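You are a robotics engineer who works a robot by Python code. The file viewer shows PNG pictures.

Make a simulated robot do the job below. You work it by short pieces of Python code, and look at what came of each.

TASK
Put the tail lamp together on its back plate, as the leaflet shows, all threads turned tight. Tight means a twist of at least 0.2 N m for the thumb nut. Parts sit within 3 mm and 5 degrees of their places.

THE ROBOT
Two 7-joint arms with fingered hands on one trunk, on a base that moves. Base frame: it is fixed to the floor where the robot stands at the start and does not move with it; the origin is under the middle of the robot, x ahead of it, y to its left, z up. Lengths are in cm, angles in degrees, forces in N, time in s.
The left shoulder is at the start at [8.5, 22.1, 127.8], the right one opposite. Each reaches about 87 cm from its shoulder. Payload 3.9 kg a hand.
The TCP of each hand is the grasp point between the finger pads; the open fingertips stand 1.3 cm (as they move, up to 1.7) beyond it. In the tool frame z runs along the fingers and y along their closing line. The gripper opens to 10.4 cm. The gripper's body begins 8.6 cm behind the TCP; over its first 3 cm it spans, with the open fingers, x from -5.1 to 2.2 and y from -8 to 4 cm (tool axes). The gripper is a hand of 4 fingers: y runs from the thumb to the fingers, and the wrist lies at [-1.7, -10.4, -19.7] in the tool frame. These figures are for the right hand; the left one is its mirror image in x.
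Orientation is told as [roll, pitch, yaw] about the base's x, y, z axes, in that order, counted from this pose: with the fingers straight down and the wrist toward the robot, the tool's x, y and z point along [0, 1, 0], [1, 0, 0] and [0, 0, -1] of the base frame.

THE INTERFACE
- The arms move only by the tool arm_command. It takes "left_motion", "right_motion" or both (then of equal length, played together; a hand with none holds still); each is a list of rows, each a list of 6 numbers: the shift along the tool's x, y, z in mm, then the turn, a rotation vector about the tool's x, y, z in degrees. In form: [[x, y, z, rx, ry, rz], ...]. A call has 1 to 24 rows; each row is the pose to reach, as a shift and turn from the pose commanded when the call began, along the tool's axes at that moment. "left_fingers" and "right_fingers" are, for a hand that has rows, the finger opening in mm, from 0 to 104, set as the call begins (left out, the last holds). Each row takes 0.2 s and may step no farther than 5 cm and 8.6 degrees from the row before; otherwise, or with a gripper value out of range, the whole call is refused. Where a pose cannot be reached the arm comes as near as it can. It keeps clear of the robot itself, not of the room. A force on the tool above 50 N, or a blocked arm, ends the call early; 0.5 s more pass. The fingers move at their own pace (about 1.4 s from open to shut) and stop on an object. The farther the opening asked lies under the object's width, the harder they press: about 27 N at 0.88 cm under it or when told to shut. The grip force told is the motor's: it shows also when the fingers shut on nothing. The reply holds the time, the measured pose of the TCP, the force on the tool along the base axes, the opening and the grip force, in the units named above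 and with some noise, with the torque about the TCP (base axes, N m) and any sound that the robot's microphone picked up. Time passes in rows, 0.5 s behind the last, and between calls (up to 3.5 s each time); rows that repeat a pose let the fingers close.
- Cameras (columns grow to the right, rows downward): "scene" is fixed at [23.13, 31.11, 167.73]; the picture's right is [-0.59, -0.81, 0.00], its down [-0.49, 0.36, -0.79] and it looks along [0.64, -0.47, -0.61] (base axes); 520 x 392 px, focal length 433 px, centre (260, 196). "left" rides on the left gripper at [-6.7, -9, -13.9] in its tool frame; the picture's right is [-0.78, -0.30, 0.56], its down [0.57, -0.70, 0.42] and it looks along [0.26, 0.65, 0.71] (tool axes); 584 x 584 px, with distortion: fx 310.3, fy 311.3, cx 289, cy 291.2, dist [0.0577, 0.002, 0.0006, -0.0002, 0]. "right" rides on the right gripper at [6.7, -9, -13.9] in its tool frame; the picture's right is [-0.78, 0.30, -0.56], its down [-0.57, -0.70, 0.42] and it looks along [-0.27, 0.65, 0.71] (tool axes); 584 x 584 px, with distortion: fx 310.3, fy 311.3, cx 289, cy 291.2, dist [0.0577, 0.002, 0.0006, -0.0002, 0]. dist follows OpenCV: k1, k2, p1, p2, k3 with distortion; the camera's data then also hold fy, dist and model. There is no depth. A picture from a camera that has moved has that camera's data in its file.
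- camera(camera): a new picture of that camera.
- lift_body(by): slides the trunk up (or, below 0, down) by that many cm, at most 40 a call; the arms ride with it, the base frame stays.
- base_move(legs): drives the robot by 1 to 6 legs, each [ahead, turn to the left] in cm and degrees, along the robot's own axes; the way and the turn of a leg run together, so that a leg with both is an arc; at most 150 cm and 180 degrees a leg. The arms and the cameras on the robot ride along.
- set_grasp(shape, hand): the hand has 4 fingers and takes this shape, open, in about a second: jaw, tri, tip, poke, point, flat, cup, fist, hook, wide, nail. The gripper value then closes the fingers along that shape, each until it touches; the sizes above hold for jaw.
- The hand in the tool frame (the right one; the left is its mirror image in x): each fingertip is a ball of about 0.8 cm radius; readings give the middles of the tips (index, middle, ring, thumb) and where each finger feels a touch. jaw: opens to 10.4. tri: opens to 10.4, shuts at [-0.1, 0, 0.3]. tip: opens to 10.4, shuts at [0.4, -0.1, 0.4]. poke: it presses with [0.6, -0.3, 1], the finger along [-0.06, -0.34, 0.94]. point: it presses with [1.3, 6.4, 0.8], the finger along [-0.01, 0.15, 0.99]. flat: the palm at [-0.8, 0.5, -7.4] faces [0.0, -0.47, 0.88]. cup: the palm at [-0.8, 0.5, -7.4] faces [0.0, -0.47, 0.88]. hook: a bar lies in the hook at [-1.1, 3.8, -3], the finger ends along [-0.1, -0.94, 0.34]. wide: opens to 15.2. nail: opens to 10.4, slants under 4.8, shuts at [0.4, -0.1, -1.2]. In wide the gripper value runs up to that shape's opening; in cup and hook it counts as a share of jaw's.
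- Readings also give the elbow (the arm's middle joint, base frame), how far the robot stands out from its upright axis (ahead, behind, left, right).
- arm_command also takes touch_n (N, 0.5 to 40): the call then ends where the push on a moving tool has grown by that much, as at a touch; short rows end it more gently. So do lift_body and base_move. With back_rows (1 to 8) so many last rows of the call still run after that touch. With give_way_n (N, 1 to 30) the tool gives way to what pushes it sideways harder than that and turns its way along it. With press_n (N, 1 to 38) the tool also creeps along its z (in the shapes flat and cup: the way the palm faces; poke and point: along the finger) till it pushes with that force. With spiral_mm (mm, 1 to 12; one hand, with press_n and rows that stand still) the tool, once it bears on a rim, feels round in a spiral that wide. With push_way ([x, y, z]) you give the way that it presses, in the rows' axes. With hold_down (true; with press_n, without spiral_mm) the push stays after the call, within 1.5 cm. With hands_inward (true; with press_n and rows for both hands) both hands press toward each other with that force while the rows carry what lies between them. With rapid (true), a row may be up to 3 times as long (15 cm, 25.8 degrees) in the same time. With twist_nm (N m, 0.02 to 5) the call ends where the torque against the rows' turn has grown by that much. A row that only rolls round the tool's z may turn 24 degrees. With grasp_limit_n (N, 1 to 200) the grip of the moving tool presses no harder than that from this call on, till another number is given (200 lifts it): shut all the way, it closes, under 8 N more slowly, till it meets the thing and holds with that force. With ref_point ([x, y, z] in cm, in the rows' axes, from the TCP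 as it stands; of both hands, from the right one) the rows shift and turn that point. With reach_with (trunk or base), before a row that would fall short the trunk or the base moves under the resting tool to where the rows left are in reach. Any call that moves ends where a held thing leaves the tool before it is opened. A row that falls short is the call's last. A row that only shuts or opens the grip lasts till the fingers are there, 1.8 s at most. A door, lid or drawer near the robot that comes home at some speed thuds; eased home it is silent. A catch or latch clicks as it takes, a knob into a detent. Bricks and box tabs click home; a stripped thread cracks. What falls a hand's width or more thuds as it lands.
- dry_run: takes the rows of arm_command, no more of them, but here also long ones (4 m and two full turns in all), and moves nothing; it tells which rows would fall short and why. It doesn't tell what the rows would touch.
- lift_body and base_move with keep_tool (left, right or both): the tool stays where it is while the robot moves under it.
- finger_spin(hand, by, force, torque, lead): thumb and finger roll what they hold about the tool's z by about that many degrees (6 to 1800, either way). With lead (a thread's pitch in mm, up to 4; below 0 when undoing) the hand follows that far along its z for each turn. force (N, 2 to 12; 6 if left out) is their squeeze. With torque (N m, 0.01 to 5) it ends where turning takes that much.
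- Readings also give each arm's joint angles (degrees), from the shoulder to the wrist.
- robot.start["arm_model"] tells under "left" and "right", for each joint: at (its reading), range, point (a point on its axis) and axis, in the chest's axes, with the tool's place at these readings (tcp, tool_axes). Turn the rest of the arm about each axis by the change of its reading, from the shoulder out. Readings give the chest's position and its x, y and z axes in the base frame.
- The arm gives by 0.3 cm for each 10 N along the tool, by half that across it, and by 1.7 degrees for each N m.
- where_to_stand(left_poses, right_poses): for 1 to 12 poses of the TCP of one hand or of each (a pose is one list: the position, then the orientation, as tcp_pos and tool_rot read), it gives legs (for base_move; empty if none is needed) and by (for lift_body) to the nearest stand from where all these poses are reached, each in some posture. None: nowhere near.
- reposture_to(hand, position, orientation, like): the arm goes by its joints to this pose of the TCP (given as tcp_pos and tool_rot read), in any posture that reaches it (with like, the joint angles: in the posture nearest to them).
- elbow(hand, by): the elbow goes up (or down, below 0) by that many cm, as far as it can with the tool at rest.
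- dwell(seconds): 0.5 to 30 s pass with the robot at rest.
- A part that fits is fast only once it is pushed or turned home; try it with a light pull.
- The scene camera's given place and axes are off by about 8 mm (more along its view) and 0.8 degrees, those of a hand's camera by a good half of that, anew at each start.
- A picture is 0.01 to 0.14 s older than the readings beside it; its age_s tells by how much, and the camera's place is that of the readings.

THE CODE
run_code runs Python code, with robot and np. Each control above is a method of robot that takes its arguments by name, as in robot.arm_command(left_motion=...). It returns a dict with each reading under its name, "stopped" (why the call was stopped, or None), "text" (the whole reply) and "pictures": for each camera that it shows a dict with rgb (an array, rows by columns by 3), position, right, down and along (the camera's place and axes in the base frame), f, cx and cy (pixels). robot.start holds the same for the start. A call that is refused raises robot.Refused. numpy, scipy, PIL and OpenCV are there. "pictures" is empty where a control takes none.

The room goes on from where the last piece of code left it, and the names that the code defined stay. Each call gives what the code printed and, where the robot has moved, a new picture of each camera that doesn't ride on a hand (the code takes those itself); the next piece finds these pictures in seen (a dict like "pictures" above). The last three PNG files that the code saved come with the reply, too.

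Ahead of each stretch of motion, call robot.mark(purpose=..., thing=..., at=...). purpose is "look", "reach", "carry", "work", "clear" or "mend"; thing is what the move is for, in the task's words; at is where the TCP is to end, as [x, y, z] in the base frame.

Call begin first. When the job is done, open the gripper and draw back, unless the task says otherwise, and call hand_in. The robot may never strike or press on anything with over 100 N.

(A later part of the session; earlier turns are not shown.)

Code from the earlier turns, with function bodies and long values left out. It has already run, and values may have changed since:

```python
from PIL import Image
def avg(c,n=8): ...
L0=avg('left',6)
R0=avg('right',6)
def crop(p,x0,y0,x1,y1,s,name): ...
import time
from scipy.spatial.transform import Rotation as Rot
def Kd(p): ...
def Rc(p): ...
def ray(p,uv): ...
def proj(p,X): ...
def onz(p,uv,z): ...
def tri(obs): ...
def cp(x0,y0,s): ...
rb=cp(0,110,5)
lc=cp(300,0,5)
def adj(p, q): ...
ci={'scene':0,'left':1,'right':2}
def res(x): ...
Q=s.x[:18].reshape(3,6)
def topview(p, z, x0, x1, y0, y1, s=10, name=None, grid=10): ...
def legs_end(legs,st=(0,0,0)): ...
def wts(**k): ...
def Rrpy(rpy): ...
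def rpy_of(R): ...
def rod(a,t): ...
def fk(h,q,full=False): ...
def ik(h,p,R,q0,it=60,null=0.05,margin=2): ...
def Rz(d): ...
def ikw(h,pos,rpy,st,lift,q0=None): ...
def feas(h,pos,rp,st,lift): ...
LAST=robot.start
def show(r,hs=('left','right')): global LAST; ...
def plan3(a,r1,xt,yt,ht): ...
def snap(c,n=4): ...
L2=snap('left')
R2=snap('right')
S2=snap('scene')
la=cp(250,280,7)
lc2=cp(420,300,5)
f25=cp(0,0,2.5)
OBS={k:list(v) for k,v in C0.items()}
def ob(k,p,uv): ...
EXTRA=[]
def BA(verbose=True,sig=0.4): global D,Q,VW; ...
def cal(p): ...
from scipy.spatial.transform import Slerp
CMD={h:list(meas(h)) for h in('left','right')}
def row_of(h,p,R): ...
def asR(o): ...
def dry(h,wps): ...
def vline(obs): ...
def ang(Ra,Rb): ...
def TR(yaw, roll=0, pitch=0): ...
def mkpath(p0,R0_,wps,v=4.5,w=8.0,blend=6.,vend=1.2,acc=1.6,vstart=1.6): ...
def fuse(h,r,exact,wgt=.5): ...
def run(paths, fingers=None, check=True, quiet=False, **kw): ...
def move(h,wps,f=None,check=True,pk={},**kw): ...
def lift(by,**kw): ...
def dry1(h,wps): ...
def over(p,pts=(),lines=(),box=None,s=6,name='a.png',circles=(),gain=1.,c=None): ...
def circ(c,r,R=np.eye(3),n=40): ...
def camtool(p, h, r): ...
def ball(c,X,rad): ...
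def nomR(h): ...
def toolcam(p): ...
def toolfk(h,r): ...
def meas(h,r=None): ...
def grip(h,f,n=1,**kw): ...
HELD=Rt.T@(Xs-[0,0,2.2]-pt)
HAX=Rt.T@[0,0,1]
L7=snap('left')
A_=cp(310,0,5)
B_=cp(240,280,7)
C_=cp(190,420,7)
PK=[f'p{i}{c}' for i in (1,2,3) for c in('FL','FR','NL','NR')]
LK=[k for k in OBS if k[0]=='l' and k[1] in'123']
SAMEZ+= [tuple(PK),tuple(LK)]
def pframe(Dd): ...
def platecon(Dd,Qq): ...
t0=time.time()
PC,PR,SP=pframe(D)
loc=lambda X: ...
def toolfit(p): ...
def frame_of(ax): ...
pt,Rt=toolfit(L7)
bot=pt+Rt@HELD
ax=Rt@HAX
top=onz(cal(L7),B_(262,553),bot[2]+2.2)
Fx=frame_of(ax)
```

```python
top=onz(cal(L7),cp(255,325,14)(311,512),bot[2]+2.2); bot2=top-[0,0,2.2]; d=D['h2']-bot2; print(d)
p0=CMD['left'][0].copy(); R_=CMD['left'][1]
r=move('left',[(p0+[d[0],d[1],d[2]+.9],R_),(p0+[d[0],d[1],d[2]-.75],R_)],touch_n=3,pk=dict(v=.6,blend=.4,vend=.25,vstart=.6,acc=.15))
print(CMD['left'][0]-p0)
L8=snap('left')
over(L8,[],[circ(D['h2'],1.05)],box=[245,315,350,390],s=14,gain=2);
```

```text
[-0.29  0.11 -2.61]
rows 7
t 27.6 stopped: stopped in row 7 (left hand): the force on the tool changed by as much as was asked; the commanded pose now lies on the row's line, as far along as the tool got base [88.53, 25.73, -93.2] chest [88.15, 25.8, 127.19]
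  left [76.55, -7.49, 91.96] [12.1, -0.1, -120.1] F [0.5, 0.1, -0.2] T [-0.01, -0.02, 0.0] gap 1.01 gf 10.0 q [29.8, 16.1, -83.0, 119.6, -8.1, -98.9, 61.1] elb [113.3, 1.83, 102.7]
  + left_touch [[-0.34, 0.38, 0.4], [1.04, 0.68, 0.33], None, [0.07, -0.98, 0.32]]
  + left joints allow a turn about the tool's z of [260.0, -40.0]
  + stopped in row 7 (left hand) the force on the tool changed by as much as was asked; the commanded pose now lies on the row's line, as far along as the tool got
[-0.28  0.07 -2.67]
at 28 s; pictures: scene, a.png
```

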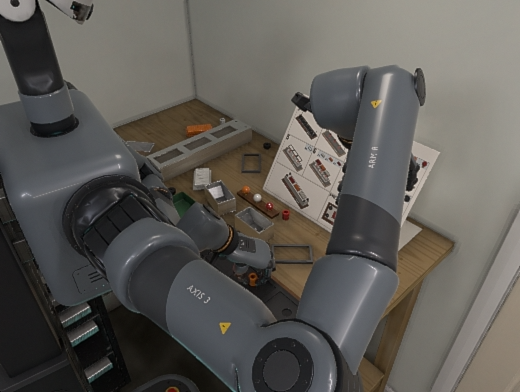

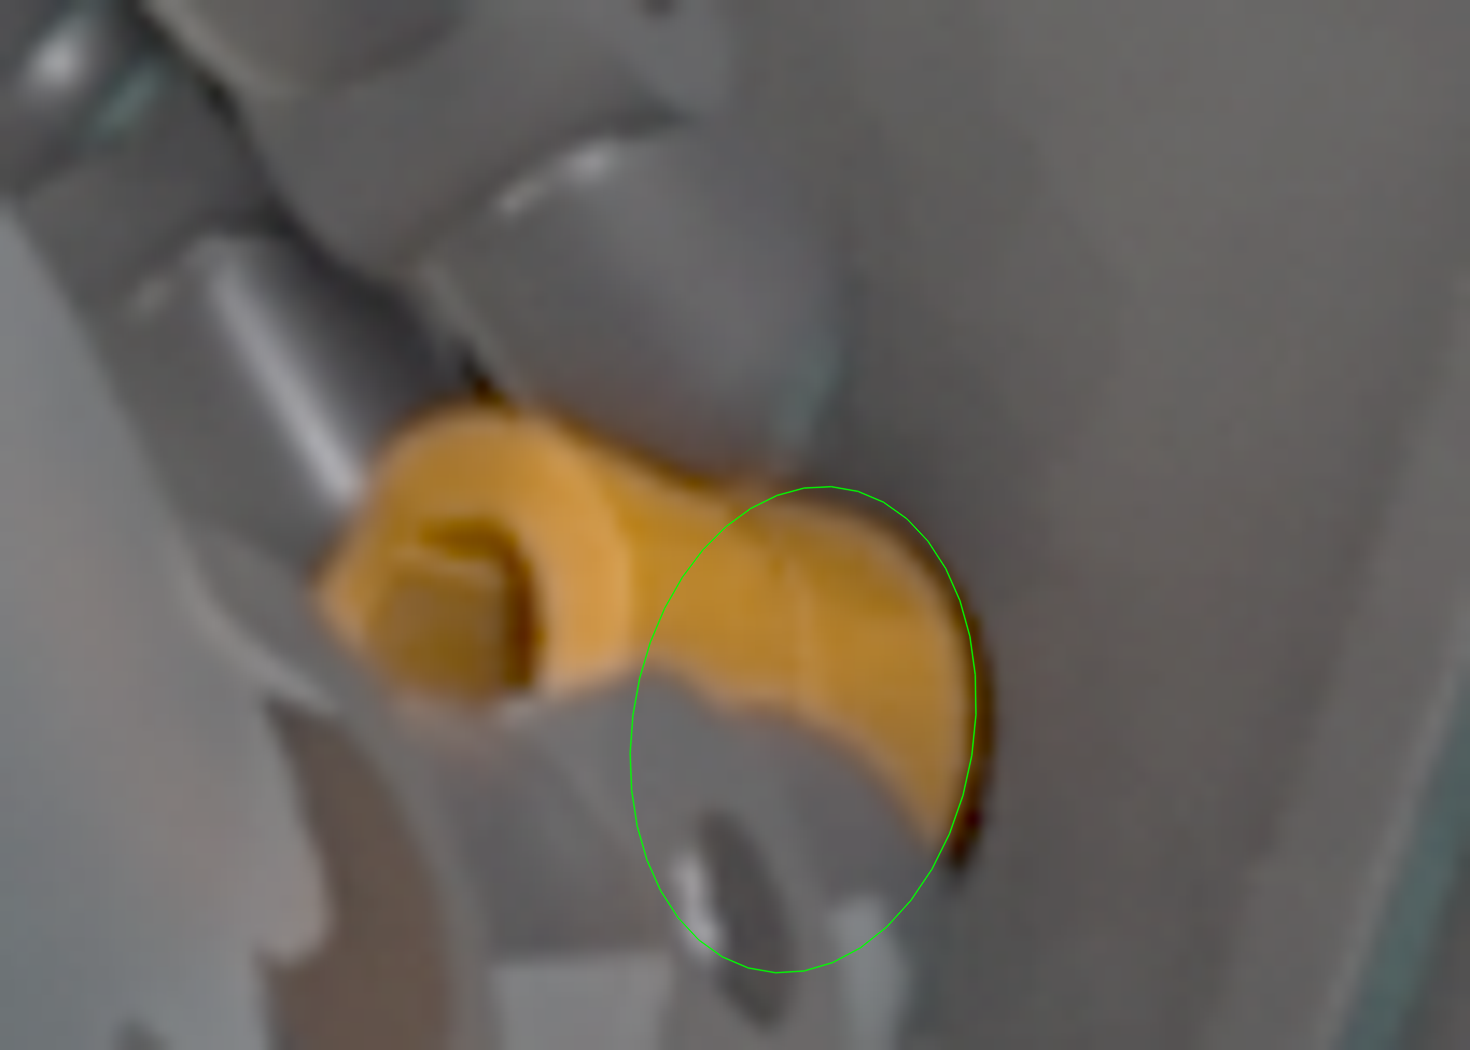

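```python
def meas(h,r=None):
    p=robot.camera(camera=h)['pictures'][h]; p['cam']=h; return toolcam(p)
def press(h,N,spiral=None,n=3,way=(0,0,-1),**kw):
    a,Ra=meas(h); k={h+'_motion':[[0,0,0,0,0,0]]*n,'press_n':N,'push_way':[float(x) for x in CMD[h][1].T@np.array(way,float)]}
    if spiral: k['spiral_mm']=spiral
    r=robot.arm_command(**k,**kw); show(r,[h]); b,Rb=meas(h); print('  moved',b-a,'now',b); CMD[h]=[b,CMD[h][1] if ang(Rb,CMD[h][1])<1.5 else Rb]; return r
robot.mark(purpose='work',thing='orange socket',at=[76.8,-7.4,91.5])
r=press('left',10,3)
L9=snap('left')
over(L9,[],[circ(D['h2'],1.05)],box=[245,315,350,390],s=14,gain=2);
```

```text
t 44.9 stopped: None base [88.53, 25.73, -93.2] chest [88.12, 25.82, 127.2]
  left [76.56, -7.28, 91.37] [12.1, -0.3, -120.0] F [-1.6, 0.8, 4.3] T [-0.01, 0.05, 0.01] gap 1.02 gf 12.0 q [28.0, 15.9, -82.9, 118.9, -9.9, -97.9, 60.2] elb [113.51, 2.52, 102.17]
  + left_mean force [0.09, 0.84, 4.84]
  + left_touch [[-0.9, 0.73, 1.01], [0.88, 0.78, 0.32], None, [0.16, -0.96, 0.33]]
  + right_mean force [0.05, 0.03, -0.02]
  + left joints allow a turn about the tool's z of [260.0, -40.0]
  + the left tool went since the first touch [-0.03, 0.15, -0.02]
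  moved [-0.19  0.19 -0.4 ] now [76.61 -7.18 91.58]
at 45 s; pictures: scene, a.png
```

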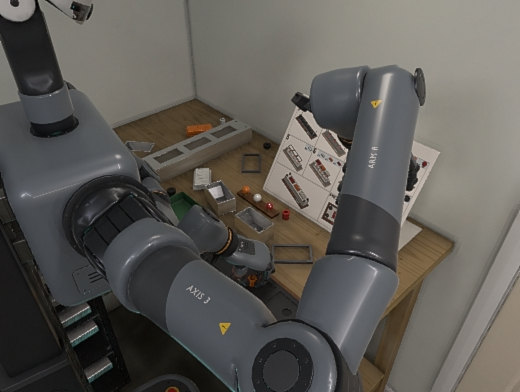

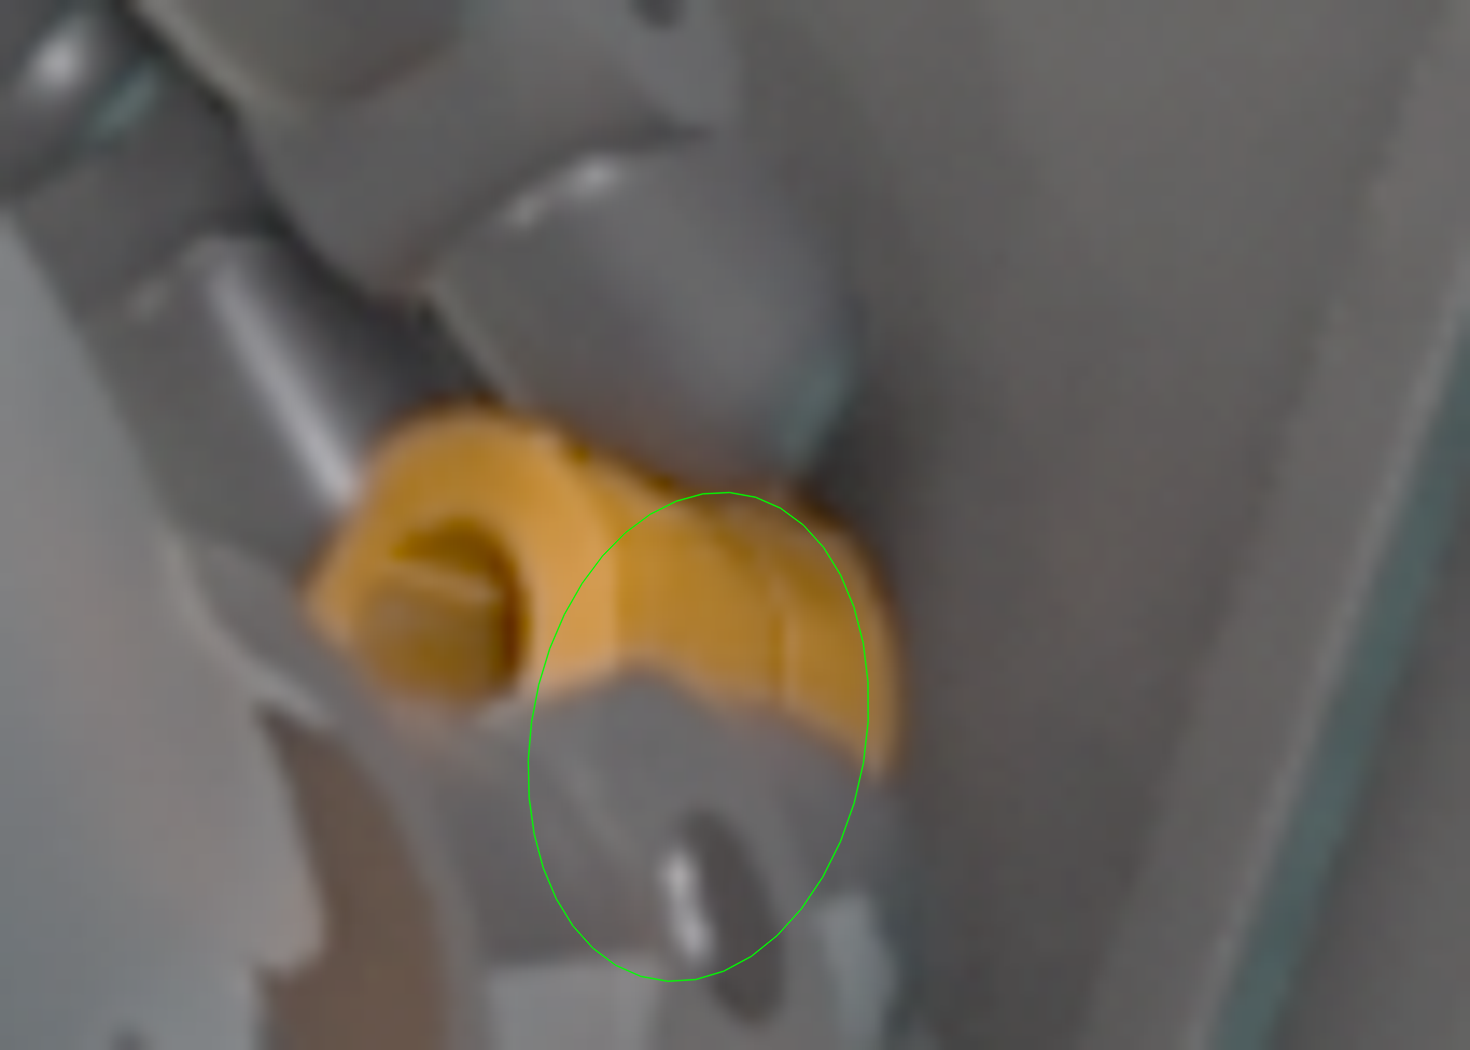

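```python
def resample(pt,p0,R0_,n,lead=0):
    # stretch a path to n rows (after 'lead' still rows)
    Ps=np.array([p0]+[p for p,_ in pt]); Rs=Rot.from_matrix(np.array([R0_]+[R for _,R in pt])); t=np.linspace(0,len(pt),n-lead+1)[1:]
    Pn=np.array([np.interp(t,np.arange(len(Ps)),Ps[:,k]) for k in range(3)]).T
    return [(p0,R0_)]*lead+list(zip(Pn,Slerp(np.arange(len(Ps)),Rs)(t).as_matrix()))
robot.mark(purpose='reach',thing='red socket',at=[92,-29,90.3])
r=robot.set_grasp(shape='tri',hand='right'); show(r,['right'])
for h in CMD: CMD[h][0]=meas(h)[0]
p0,R_=CMD['left']
RW=TR(-62,0,8); RR=TR(-80)
pl=[(p0,R_)]*2+mkpath(p0,R_,[(p0+[0,0,5],R_),([88,-14,104],TR(-112,8,2)),([132,-31,104],TR(-70,0,8)),([145.6,-41.5,95.5],RW)],blend=5,v=4.8,w=8.3)
pr=mkpath(*CMD['right'],[([74,-22,116],TR(-88)),([91.8,-27.5,101],RR),([91.9,-28.3,95.5],RR)],v=3.5)
print(len(pl),len(pr)); pr=resample(pr,*CMD['right'],len(pl),lead=6)
robot.mark(purpose='reach',thing='white socket and red socket',at=[146.4,-42.9,90.3])
r=run({'left':pl,'right':pr},{'left':34,'right':34})
L10=snap('left');R10=snap('right')
over(L10,[D['sockW']],[circ(D['sockW'],1)],box=[0,0,584,584],s=2.3,name='a.png');over(R10,[D['sockR']],[circ(D['sockR'],1)],box=[0,0,584,584],s=2.3,name='b.png');
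```

```text
t 45.8 stopped: None base [88.53, 25.73, -93.2] chest [88.12, 25.83, 127.2]
  right [59.5, -19.12, 123.09] [0.0, 0.0, -93.2] F [0.4, -0.6, 0.3] T [0.02, 0.03, 0.04] gap 10.39 gf 0.0 q [24.3, 93.1, 5.7, 119.1, -93.9, 83.2, -143.5] elb [37.32, 15.51, 131.36]
  + left_touch [[-0.94, 0.78, 1.0], [0.84, 0.66, 0.35], None, [0.21, -0.97, 0.31]]
23 15
t 52.9 stopped: None base [88.53, 25.73, -93.2] chest [88.49, 25.91, 127.13]
  left [145.9, -41.57, 95.09] [-0.2, -8.1, -62.1] F [0.5, 0.4, 0.7] T [0.07, 0.0, -0.02] gap 3.43 gf 0.1 q [24.3, 37.7, 11.6, 66.8, 17.1, -57.0, 18.0] elb [126.41, 2.11, 108.1]
  right [91.95, -28.54, 95.58] [-0.1, 0.0, -80.0] F [0.5, 0.4, -0.2] T [-0.02, 0.01, -0.03] gap 3.4 gf 0.0 q [57.8, 30.9, -58.9, 95.2, -145.5, 75.0, -122.6] elb [56.15, -6.09, 116.17]
  + left joints allow a turn about the tool's z of [50.0, -80.0]
  + right joints allow a turn about the tool's z of [130.0, -40.0]
  + the left forearm leant on something, up to 16 N 
  err [ 0.16 -0.17 -0.25] [-0.09  0.04 -0.02]
  err [-0.02 -0.07  0.08] [ 0.02  0.03 -0.07]
at 53 s; pictures: scene, a.png, b.png
```

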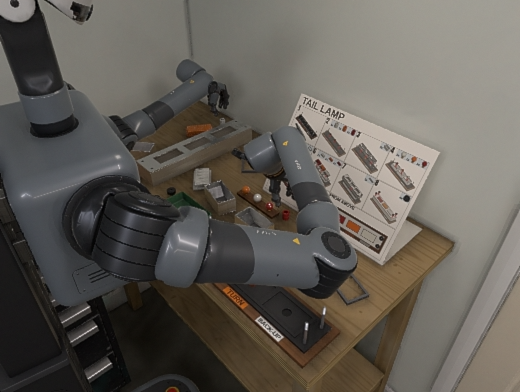

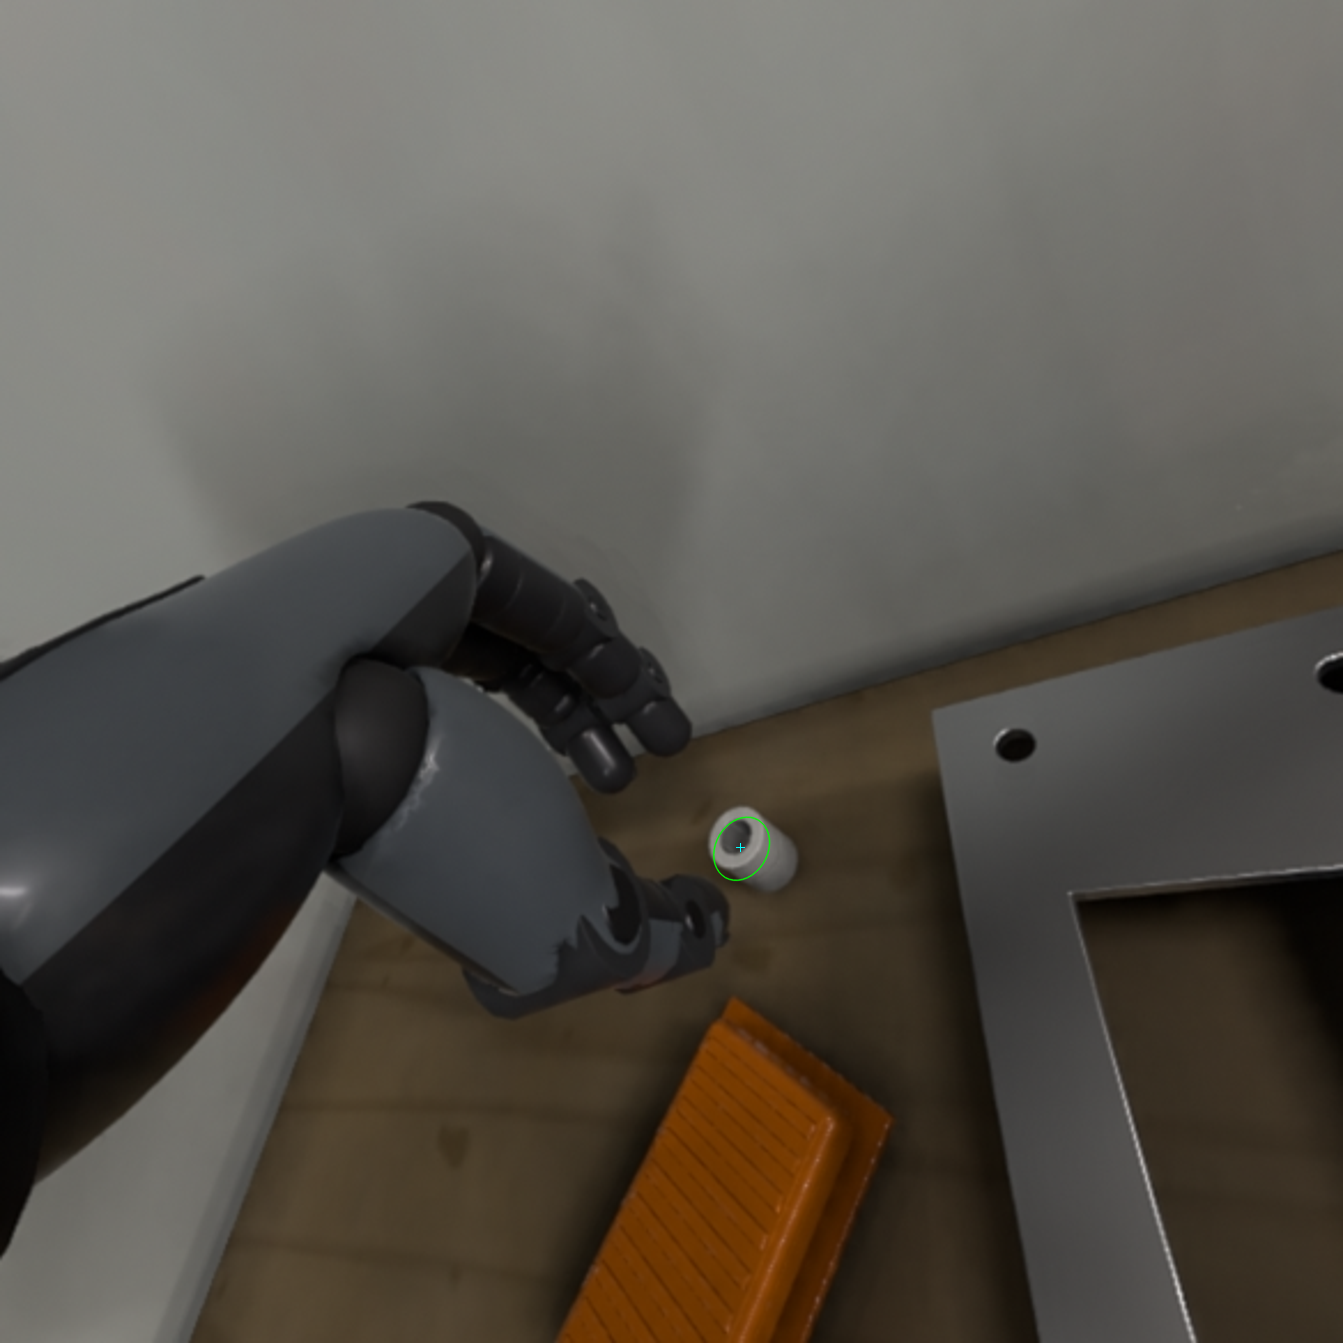

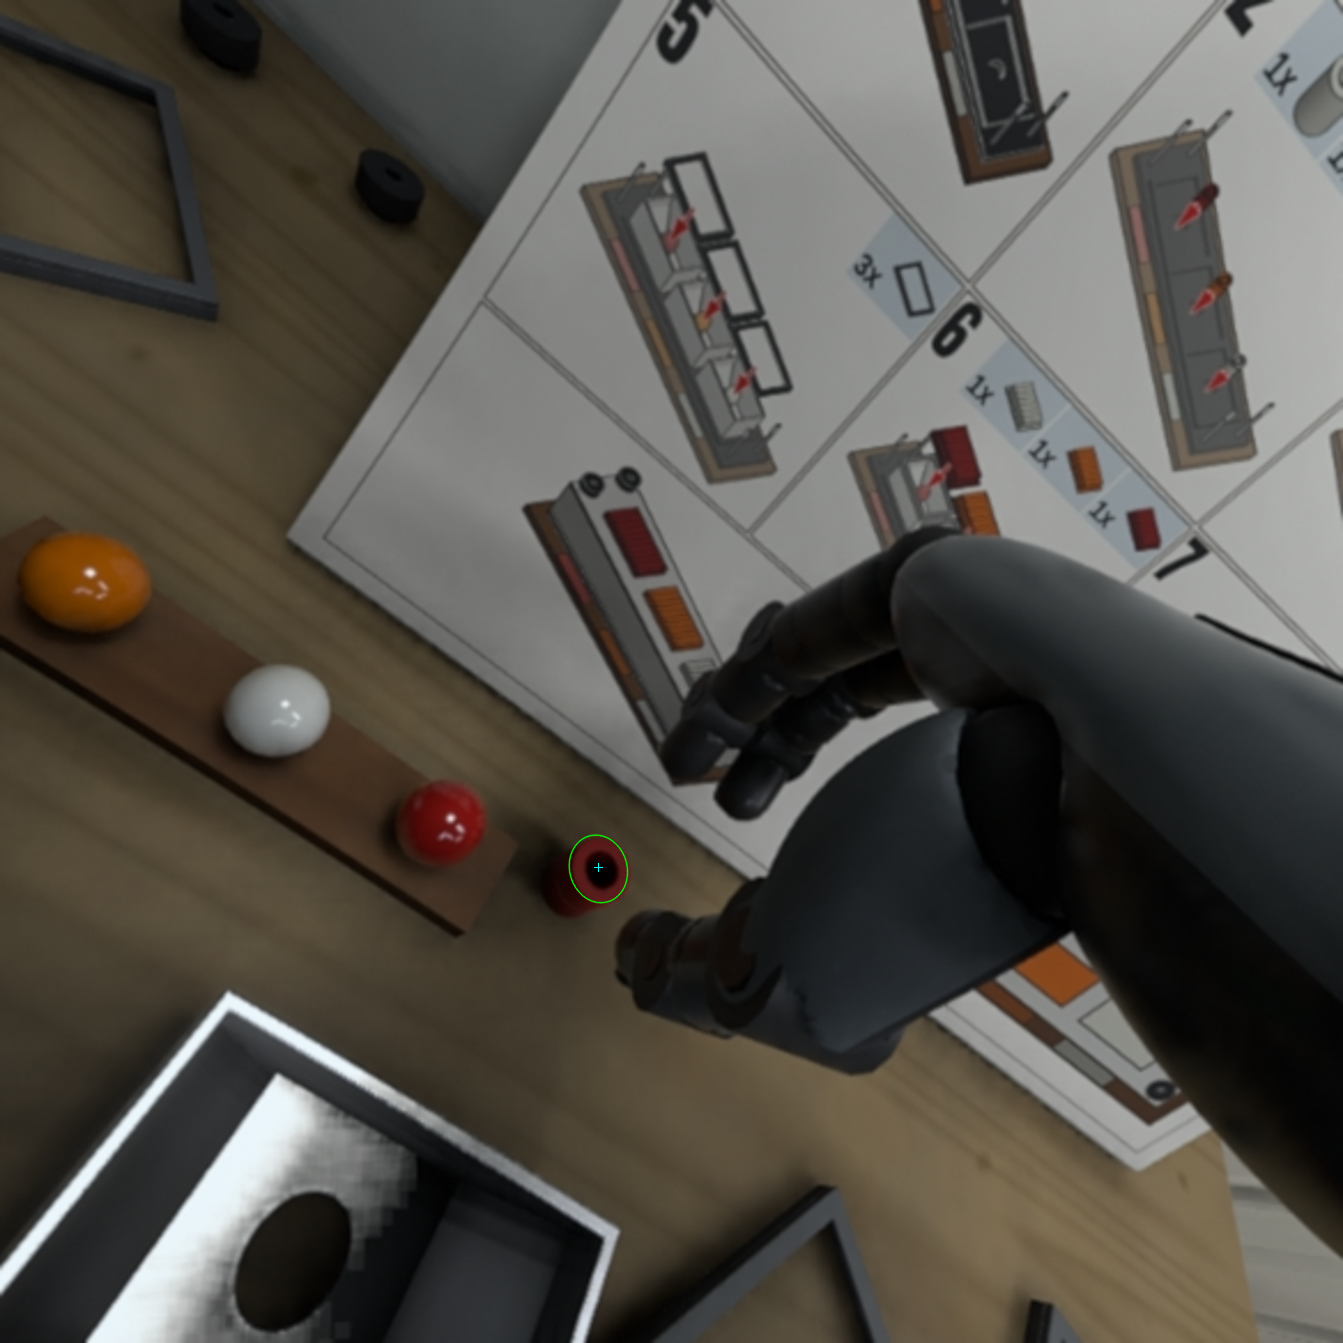

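```python
print(r['text'][-400:])
def chest(r=None):
    r=r or LAST; return np.array(r['chest position']),np.array(r['chest axes']).T
def sim(h,q0,path,p0R0,null=0.,sub=4,r=None,dz=0):
    c,C=chest(r); c=c+[0,0,dz]; q=np.array(q0,float); out=[]
    pts=resample(path,*p0R0,len(path)*sub)
    for i,(p,R) in enumerate(pts):
        q,e=ik(h,C.T@(p-c),C.T@R,q,it=12 if null else 5,null=null,margin=1)
        if i%sub==sub-1:
            P=fk(h,q,True)[2]@C.T+c; out.append((q.copy(),e,P[1],P[3],P[5]))
    return out
q0=[28.0,15.9,-82.9,118.9,-9.9,-97.9,60.2]
np.set_printoptions(precision=1)
o=sim('left',q0,pl,(p0,R_))
for (q,e,s_,el,w),(p,_) in zip(o,pl): print(p,q,round(e,1),'elb',el,'wr',w)
np.set_printoptions(precision=2)
S5=snap('scene',8)
im=np.hstack([S2['rgb'][100:260,90:310],S5['rgb'][100:260,90:310]]); Image.fromarray(im).resize((1760,640),Image.BICUBIC).save('a.png')
```

```text
ut the tool's z of: [50.0, -80.0]
right joints allow a turn about the tool's z of: [130.0, -40.0]
the left forearm leant on something, up to 16 N
trunk travel left (down, up): [-72.5, 21.5]
robot x, y, heading: [88.53, 25.73, -93.2]
stands out: [69.0, 23.5, 66.4, 37.2]
chest position: [88.49, 25.91, 127.13]
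chest axes: [[-0.0568, -0.9984, 0.0001], [0.9984, -0.0568, -0.0001], [0.0001, 0.0001, 1.0]]
[76.6 -7.2 91.6] [ 28.1  15.4 -82.7 118.8  -9.5 -98.5  60. ] 0.0 elb [113.2   2.6 102.1] wr [ 79.7   3.1 111.1]
[76.6 -7.2 91.6] [ 28.1  15.4 -82.7 118.8  -9.5 -98.5  60. ] 0.0 elb [113.2   2.6 102.1] wr [ 79.7   3.1 111.1]
[76.6 -7.2 93.1] [  28.7   14.7  -81.6  120.5   -8.7 -100.7   58.9] 0.0 elb [112.8   2.3 102.2] wr [ 79.7   3.1 112.7]
[77.  -7.4 96.2] [  29.8   13.7  -79.1  123.9   -7.2 -105.    56.9] 0.0 elb [112.2   1.8 102.5] wr [ 80.1   2.9 115.7]
[80.2 -9.3 98.9] [  29.1   18.   -73.7  130.2   -5.3 -106.9   54.8] 0.0 elb [114.4   1.6 102.9] wr [ 83.3   1.1 118.4]
[ 83.7 -11.4 101.2] [  27.7   22.7  -67.2  135.7   -2.6 -107.5   52.5] 0.0 elb [116.9   1.8 103.3] wr [ 86.8  -0.9 120.6]
[ 87.3 -13.5 103.1] [  25.6   27.2  -59.9  140.2    0.6 -107.3   50.4] 0.0 elb [119.4   2.4 103.8] wr [ 90.5  -2.7 122.4]
[ 91.5 -15.3 104. ] [  21.7   32.4  -52.4  143.     3.  -105.4   48.7] 0.4 elb [122.2   4.  104.2] wr [ 94.2  -4.5 123. ]
[ 95.8 -17.  104. ] [  15.3   35.8  -44.3  143.     3.6 -102.3   45.9] 2.1 elb [124.5   6.8 104. ] wr [ 98.   -6.5 122.2]
[100.2 -18.7 104. ] [  8.9  36.7 -35.1 143.    4.4 -99.1  42.1] 2.4 elb [125.6   9.8 103.6] wr [101.9  -8.  121.9]
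[104.5 -20.4 104. ] [  3.9  36.6 -26.  143.    6.3 -96.   38.6] 1.6 elb [126.2  12.1 103.4] wr [105.8  -9.  122.1]
[108.9 -22.1 104. ] [  0.5  36.9 -17.6 142.7   9.3 -93.   36.4] 0.0 elb [126.8  13.6 103.5] wr [109.4  -9.8 122.6]
[113.2 -23.7 104. ] [ -1.5  37.3 -10.2 139.8  12.4 -90.1  34.8] 0.0 elb [127.3  14.5 103.8] wr [113.1 -11.2 122.5]
[117.5 -25.4 104. ] [ -2.3  37.6  -3.7 135.8  15.2 -87.5  33.4] 0.0 elb [127.7  14.9 104. ] wr [116.8 -12.8 122.4]
[121.9 -27.1 104. ] [ -2.   38.    1.7 131.   17.6 -85.2  32.2] 0.0 elb [128.1  14.7 104.3] wr [120.5 -14.3 122.2]
[126.2 -28.8 104. ] [ -0.7  38.6   6.  125.3  19.5 -82.9  31.3] 0.0 elb [128.5  14.  104.7] wr [124.2 -15.9 122.1]
[130.5 -30.6 103.7] [  1.3  39.6   9.1 118.4  20.8 -80.2  30.5] 0.0 elb [128.9  13.  105.2] wr [127.8 -17.7 121.8]
[134.3 -32.9 102.5] [  4.2  40.5   9.9 109.6  21.2 -76.   29.5] 0.0 elb [129.1  11.6 105.8] wr [131.1 -20.1 120.5]
[137.7 -35.4 100.5] [  8.1  41.3   9.1  99.4  21.1 -70.7  28.2] 0.0 elb [129.2   9.7 106.4] wr [134.  -22.7 118.5]
[140.8 -37.8  98.5] [ 12.7  42.    7.8  88.6  21.2 -65.4  26.8] 0.0 elb [129.1   7.5 107.2] wr [136.8 -25.3 116.5]
[143.2 -39.6  97. ] [ 17.   42.5   6.4  79.3  21.4 -61.   25.6] 0.0 elb [128.9   5.6 108. ] wr [138.8 -27.2 115. ]
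[144.8 -40.9  96. ] [ 20.4  42.9   5.3  72.3  21.7 -57.8  24.6] 0.0 elb [128.7   4.1 108.8] wr [140.2 -28.5 114. ]
[145.6 -41.5  95.5] [ 22.4  43.    4.6  68.4  21.8 -56.   24. ] 0.0 elb [128.5   3.2 109.2] wr [140.9 -29.2 113.5]
at 53 s; pictures: a.png
```

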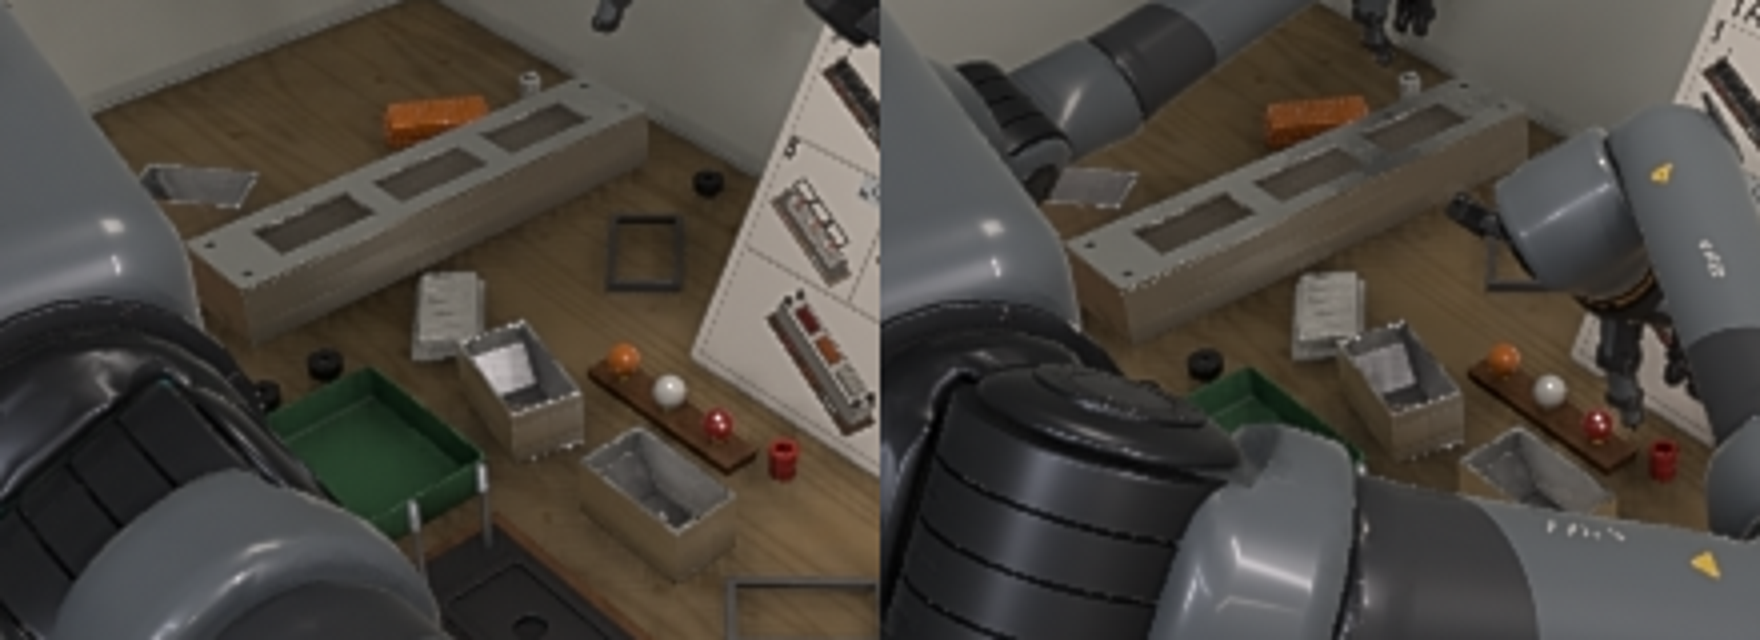

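```python
over(L10,box=[280,290,480,500],s=7,gain=1.5,name='a.png');over(R10,box=[0,210,300,430],s=5,gain=1.7,name='b.png');over(R10,box=[0,0,220,160],s=7,gain=2,name='c.png');
```

```text
at 53 s; pictures: a.png, b.png, c.png
```

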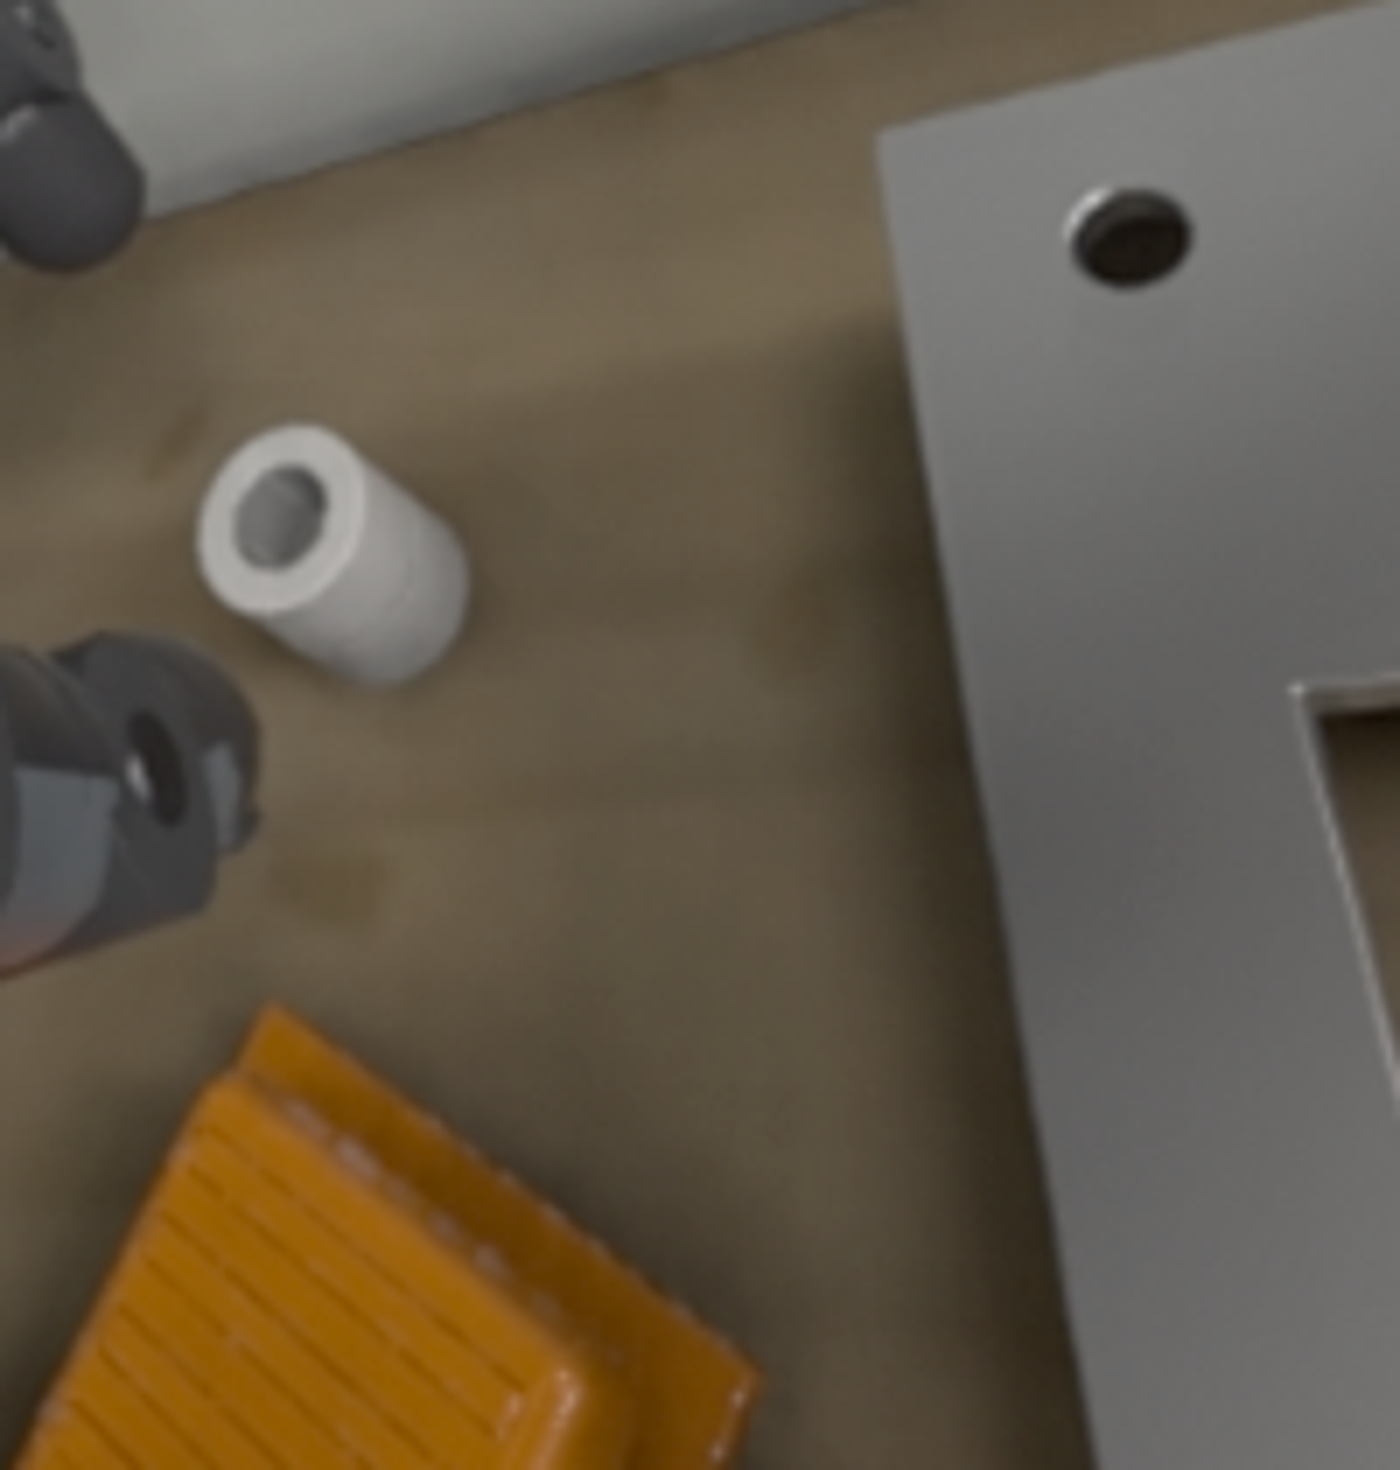

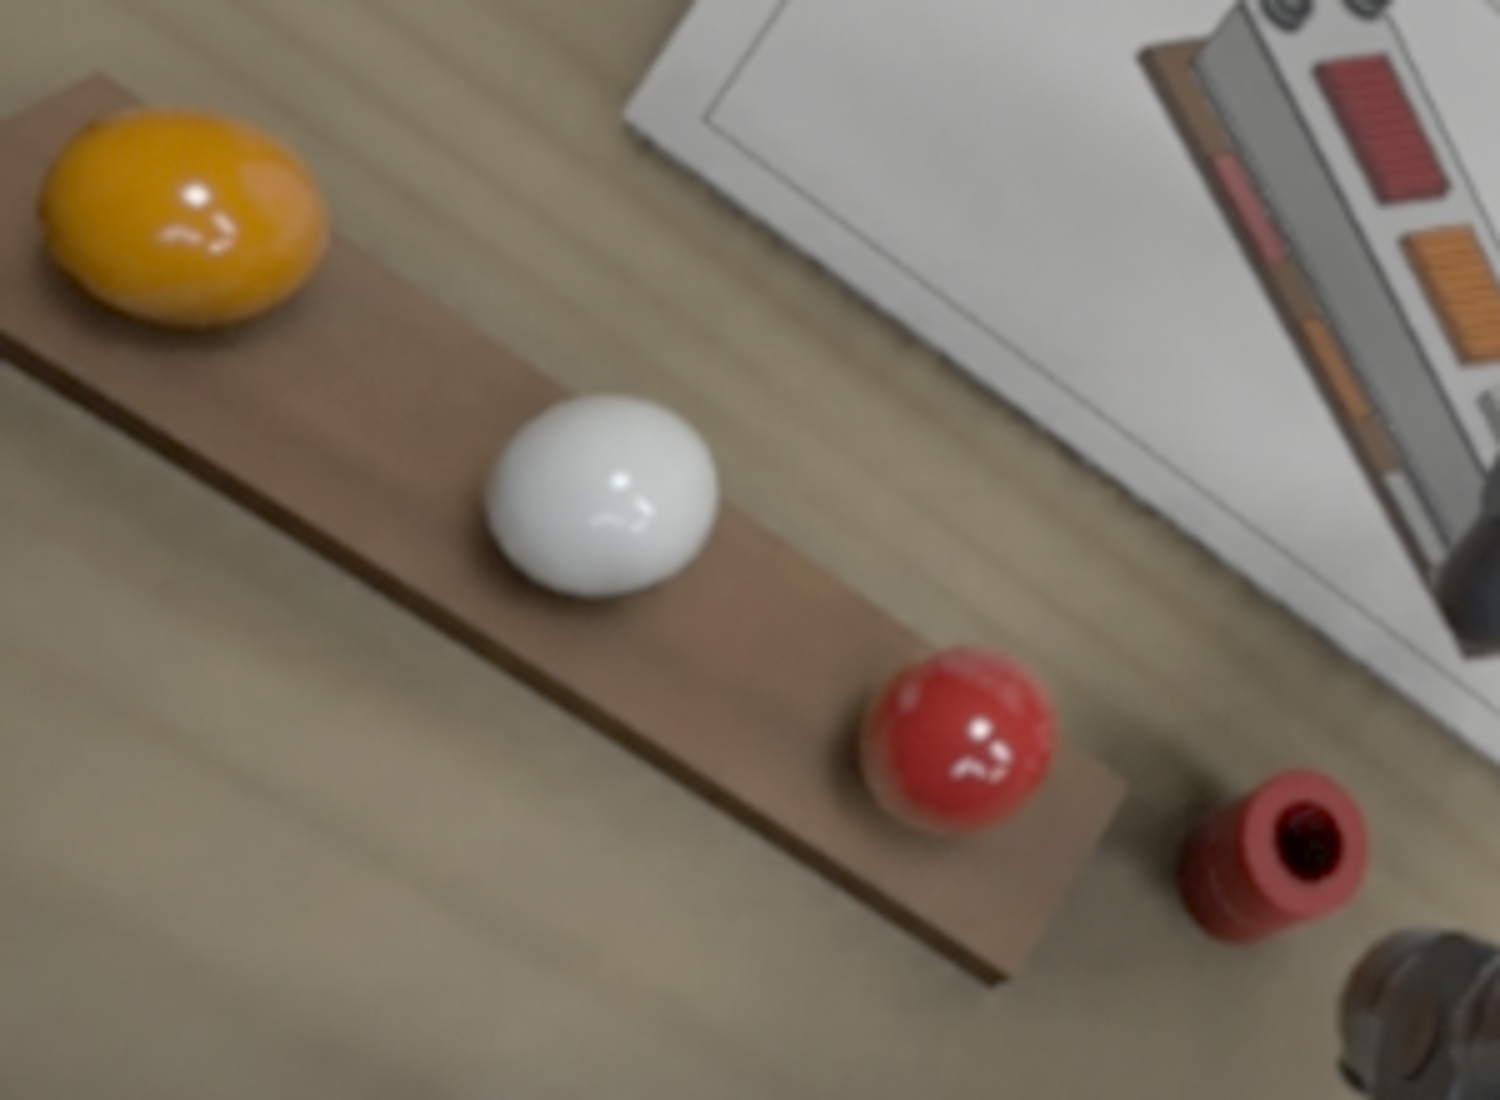

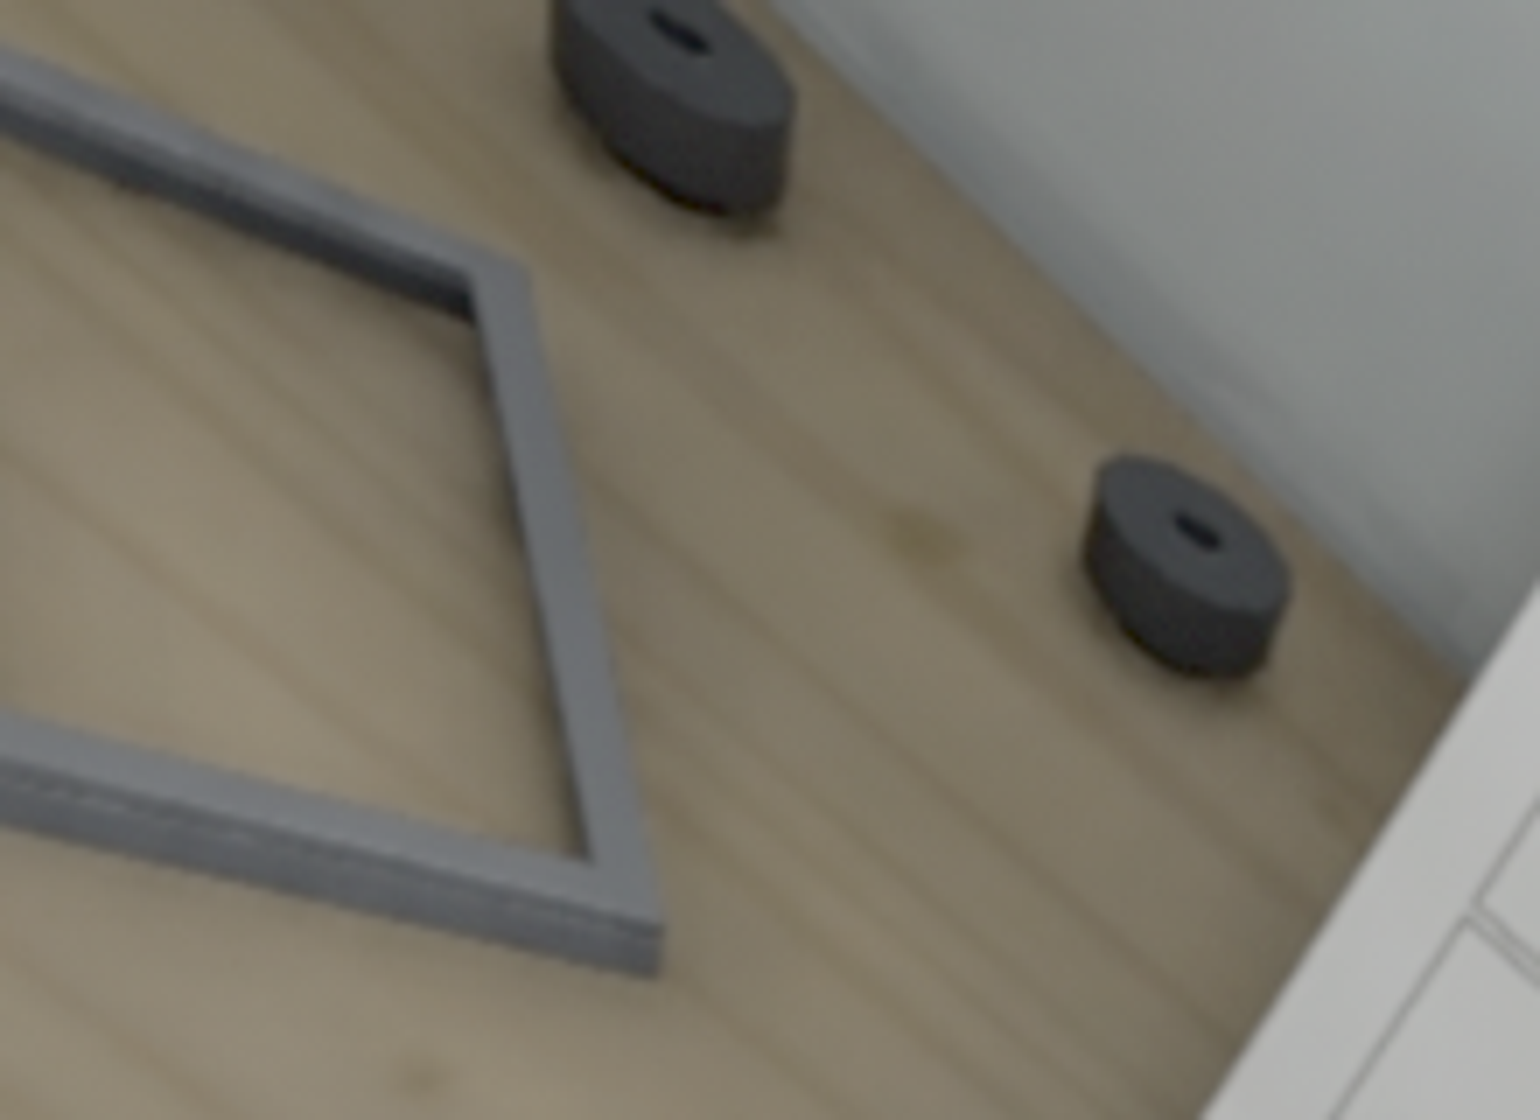

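```python
a_=cp(280,290,7);b_=cp(0,210,5);c_=cp(0,0,7);f23=cp(0,0,2.3)
for k,p,uv in [('sockW',L10,a_(281,518)),('hH3',L10,a_(1127,236)),('sockR',R10,b_(1307,842)),('br',R10,b_(959,741)),('bw',R10,b_(602,496)),('bo',R10,b_(187,217)),('leafBL',R10,b_(623,119)),('leafBR',R10,f23(1138,1170)),
 ('nut4',R10,c_(1197,531)),('nut3',R10,c_(680,31)),('gC1',R10,c_(590,862)),('gC2',R10,c_(467,272)),('knot1',R10,c_(920,540)),('knot2',R10,c_(420,1072)),('knot2',L2,la(860,1103)),
 ('rack1',R10,b_(1012,972)),('rack1',L2,lc2(790,586)),('rack2',R10,b_(1130,787)),('rack2',L2,lc2(622,452)),('rack3',R10,b_(97,70)),('rack3',L2,lc2(46,875))]: ob(k,p,uv)
SAMEZ+=[('gC1','gC2'),('knot1','knot2'),('rack1','rack2','rack3')]
BA(['h2','sockR','sockW','sockO','bo','bw','br','knot1','knot2','gC1','gC2','hH3','hH1','nut3','nut4','rack1'])
PC,PR,SP=pframe(D)
for p in (L10,R10): print('view corr',cal(p)['position']-adj(p,Q[ci[p['cam']]])['position'], toolcam(p)[0],toolfit(p)[0])
pt,Rt=toolcam(R10); cc=adj(R10,Q[2]); tips=[pt+Rt@np.array(t) for t in LAST['right_fingertips']]; print(LAST['right_fingertips'])
over(R10,tips,[ball(cc,t,.8) for t in tips],box=[230,280,380,460],s=7,gain=2,c=cc);
```

```text
cost 139.1 Q
 [[ 0.72 -0.07  1.01 -0.94  0.36  0.04]
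 [ 0.23 -0.23 -0.55  0.09 -0.29 -0.48]
 [-0.32 -0.63 -0.03  0.52 -0.68 -0.06]] 
sd [0.12 0.08 0.14 0.07 0.08 0.07 0.12 0.1  0.15 0.07 0.08 0.07]
h2 [77.25 -7.48 90.1 ] +- [0.05 0.05 0.2 ] [0.3, 0.1, 0.2, 0.7]
bo [106.43 -25.78  90.55] +- [0.06 0.06 0.19] [0.4, 0.2, 0.4, 0.1, 0.6, 0.2, 0.1]
bw [101.49 -26.33  90.54] +- [0.05 0.06 0.19] [0.1, 0.1, 0.1, 0.1, 0.4, 0.3]
br [ 96.54 -26.9   90.54] +- [0.05 0.06 0.19] [0.1, 0.2, 0.3, 0.3, 0.3]
sockR [ 92.01 -29.08  90.42] +- [0.06 0.06 0.2 ] [0.1, 0.2, 0.1, 0.1]
hH1 [133.6   -6.27  93.44] +- [0.12 0.1  0.21] [0.1, 0.3, 0.4, 0.2]
hH3 [137.72 -43.34  93.43] +- [0.08 0.1  0.21] [0.2, 1.8, 0.4, 0.0]
sockO [111.25 -47.73  90.41] +- [0.07 0.09 0.2 ] [0.1, 0.3, 0.2, 0.0]
nut4 [116.36 -47.61  89.61] +- [0.07 0.09 0.2 ] [0.1, 0.2, 0.2, 0.2]
sockW [146.57 -43.07  90.41] +- [0.11 0.1  0.2 ] [0.7, 0.6, 0.1]
nut3 [124.07 -46.81  89.61] +- [0.08 0.1  0.2 ] [0.1, 0.2, 0.2]
gC1 [114.31 -36.07  88.89] +- [0.06 0.07 0.2 ] [0.2, 0.2, 0.5, 0.4]
gC2 [121.47 -41.41  88.9 ] +- [0.07 0.08 0.2 ] [0.1, 1.1, 0.2]
knot1 [118.38 -45.12  88.  ] +- [0.07 0.09 0.2 ] [0.1, 0.2, 0.9, 0.4]
knot2 [113.2  -33.18  88.02] +- [0.07 0.07 0.21] [0.4, 0.5]
rack1 [ 93.96 -25.72  89.07] +- [0.06 0.06 0.21] [0.5, 0.6]
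view corr [ 0.01  0.07 -0.04] [145.76 -41.67  95.25] [145.77 -41.59  95.2 ]
view corr [ 0.05 -0.03 -0.02] [ 91.88 -28.37  95.58] [ 91.93 -28.4   95.56]
[[0.92, 2.41, 0.45], [-1.05, 2.58, 0.4], [-2.89, -0.69, -5.36], [-0.06, -2.56, 0.3]]
at 53 s; pictures: a.png
```

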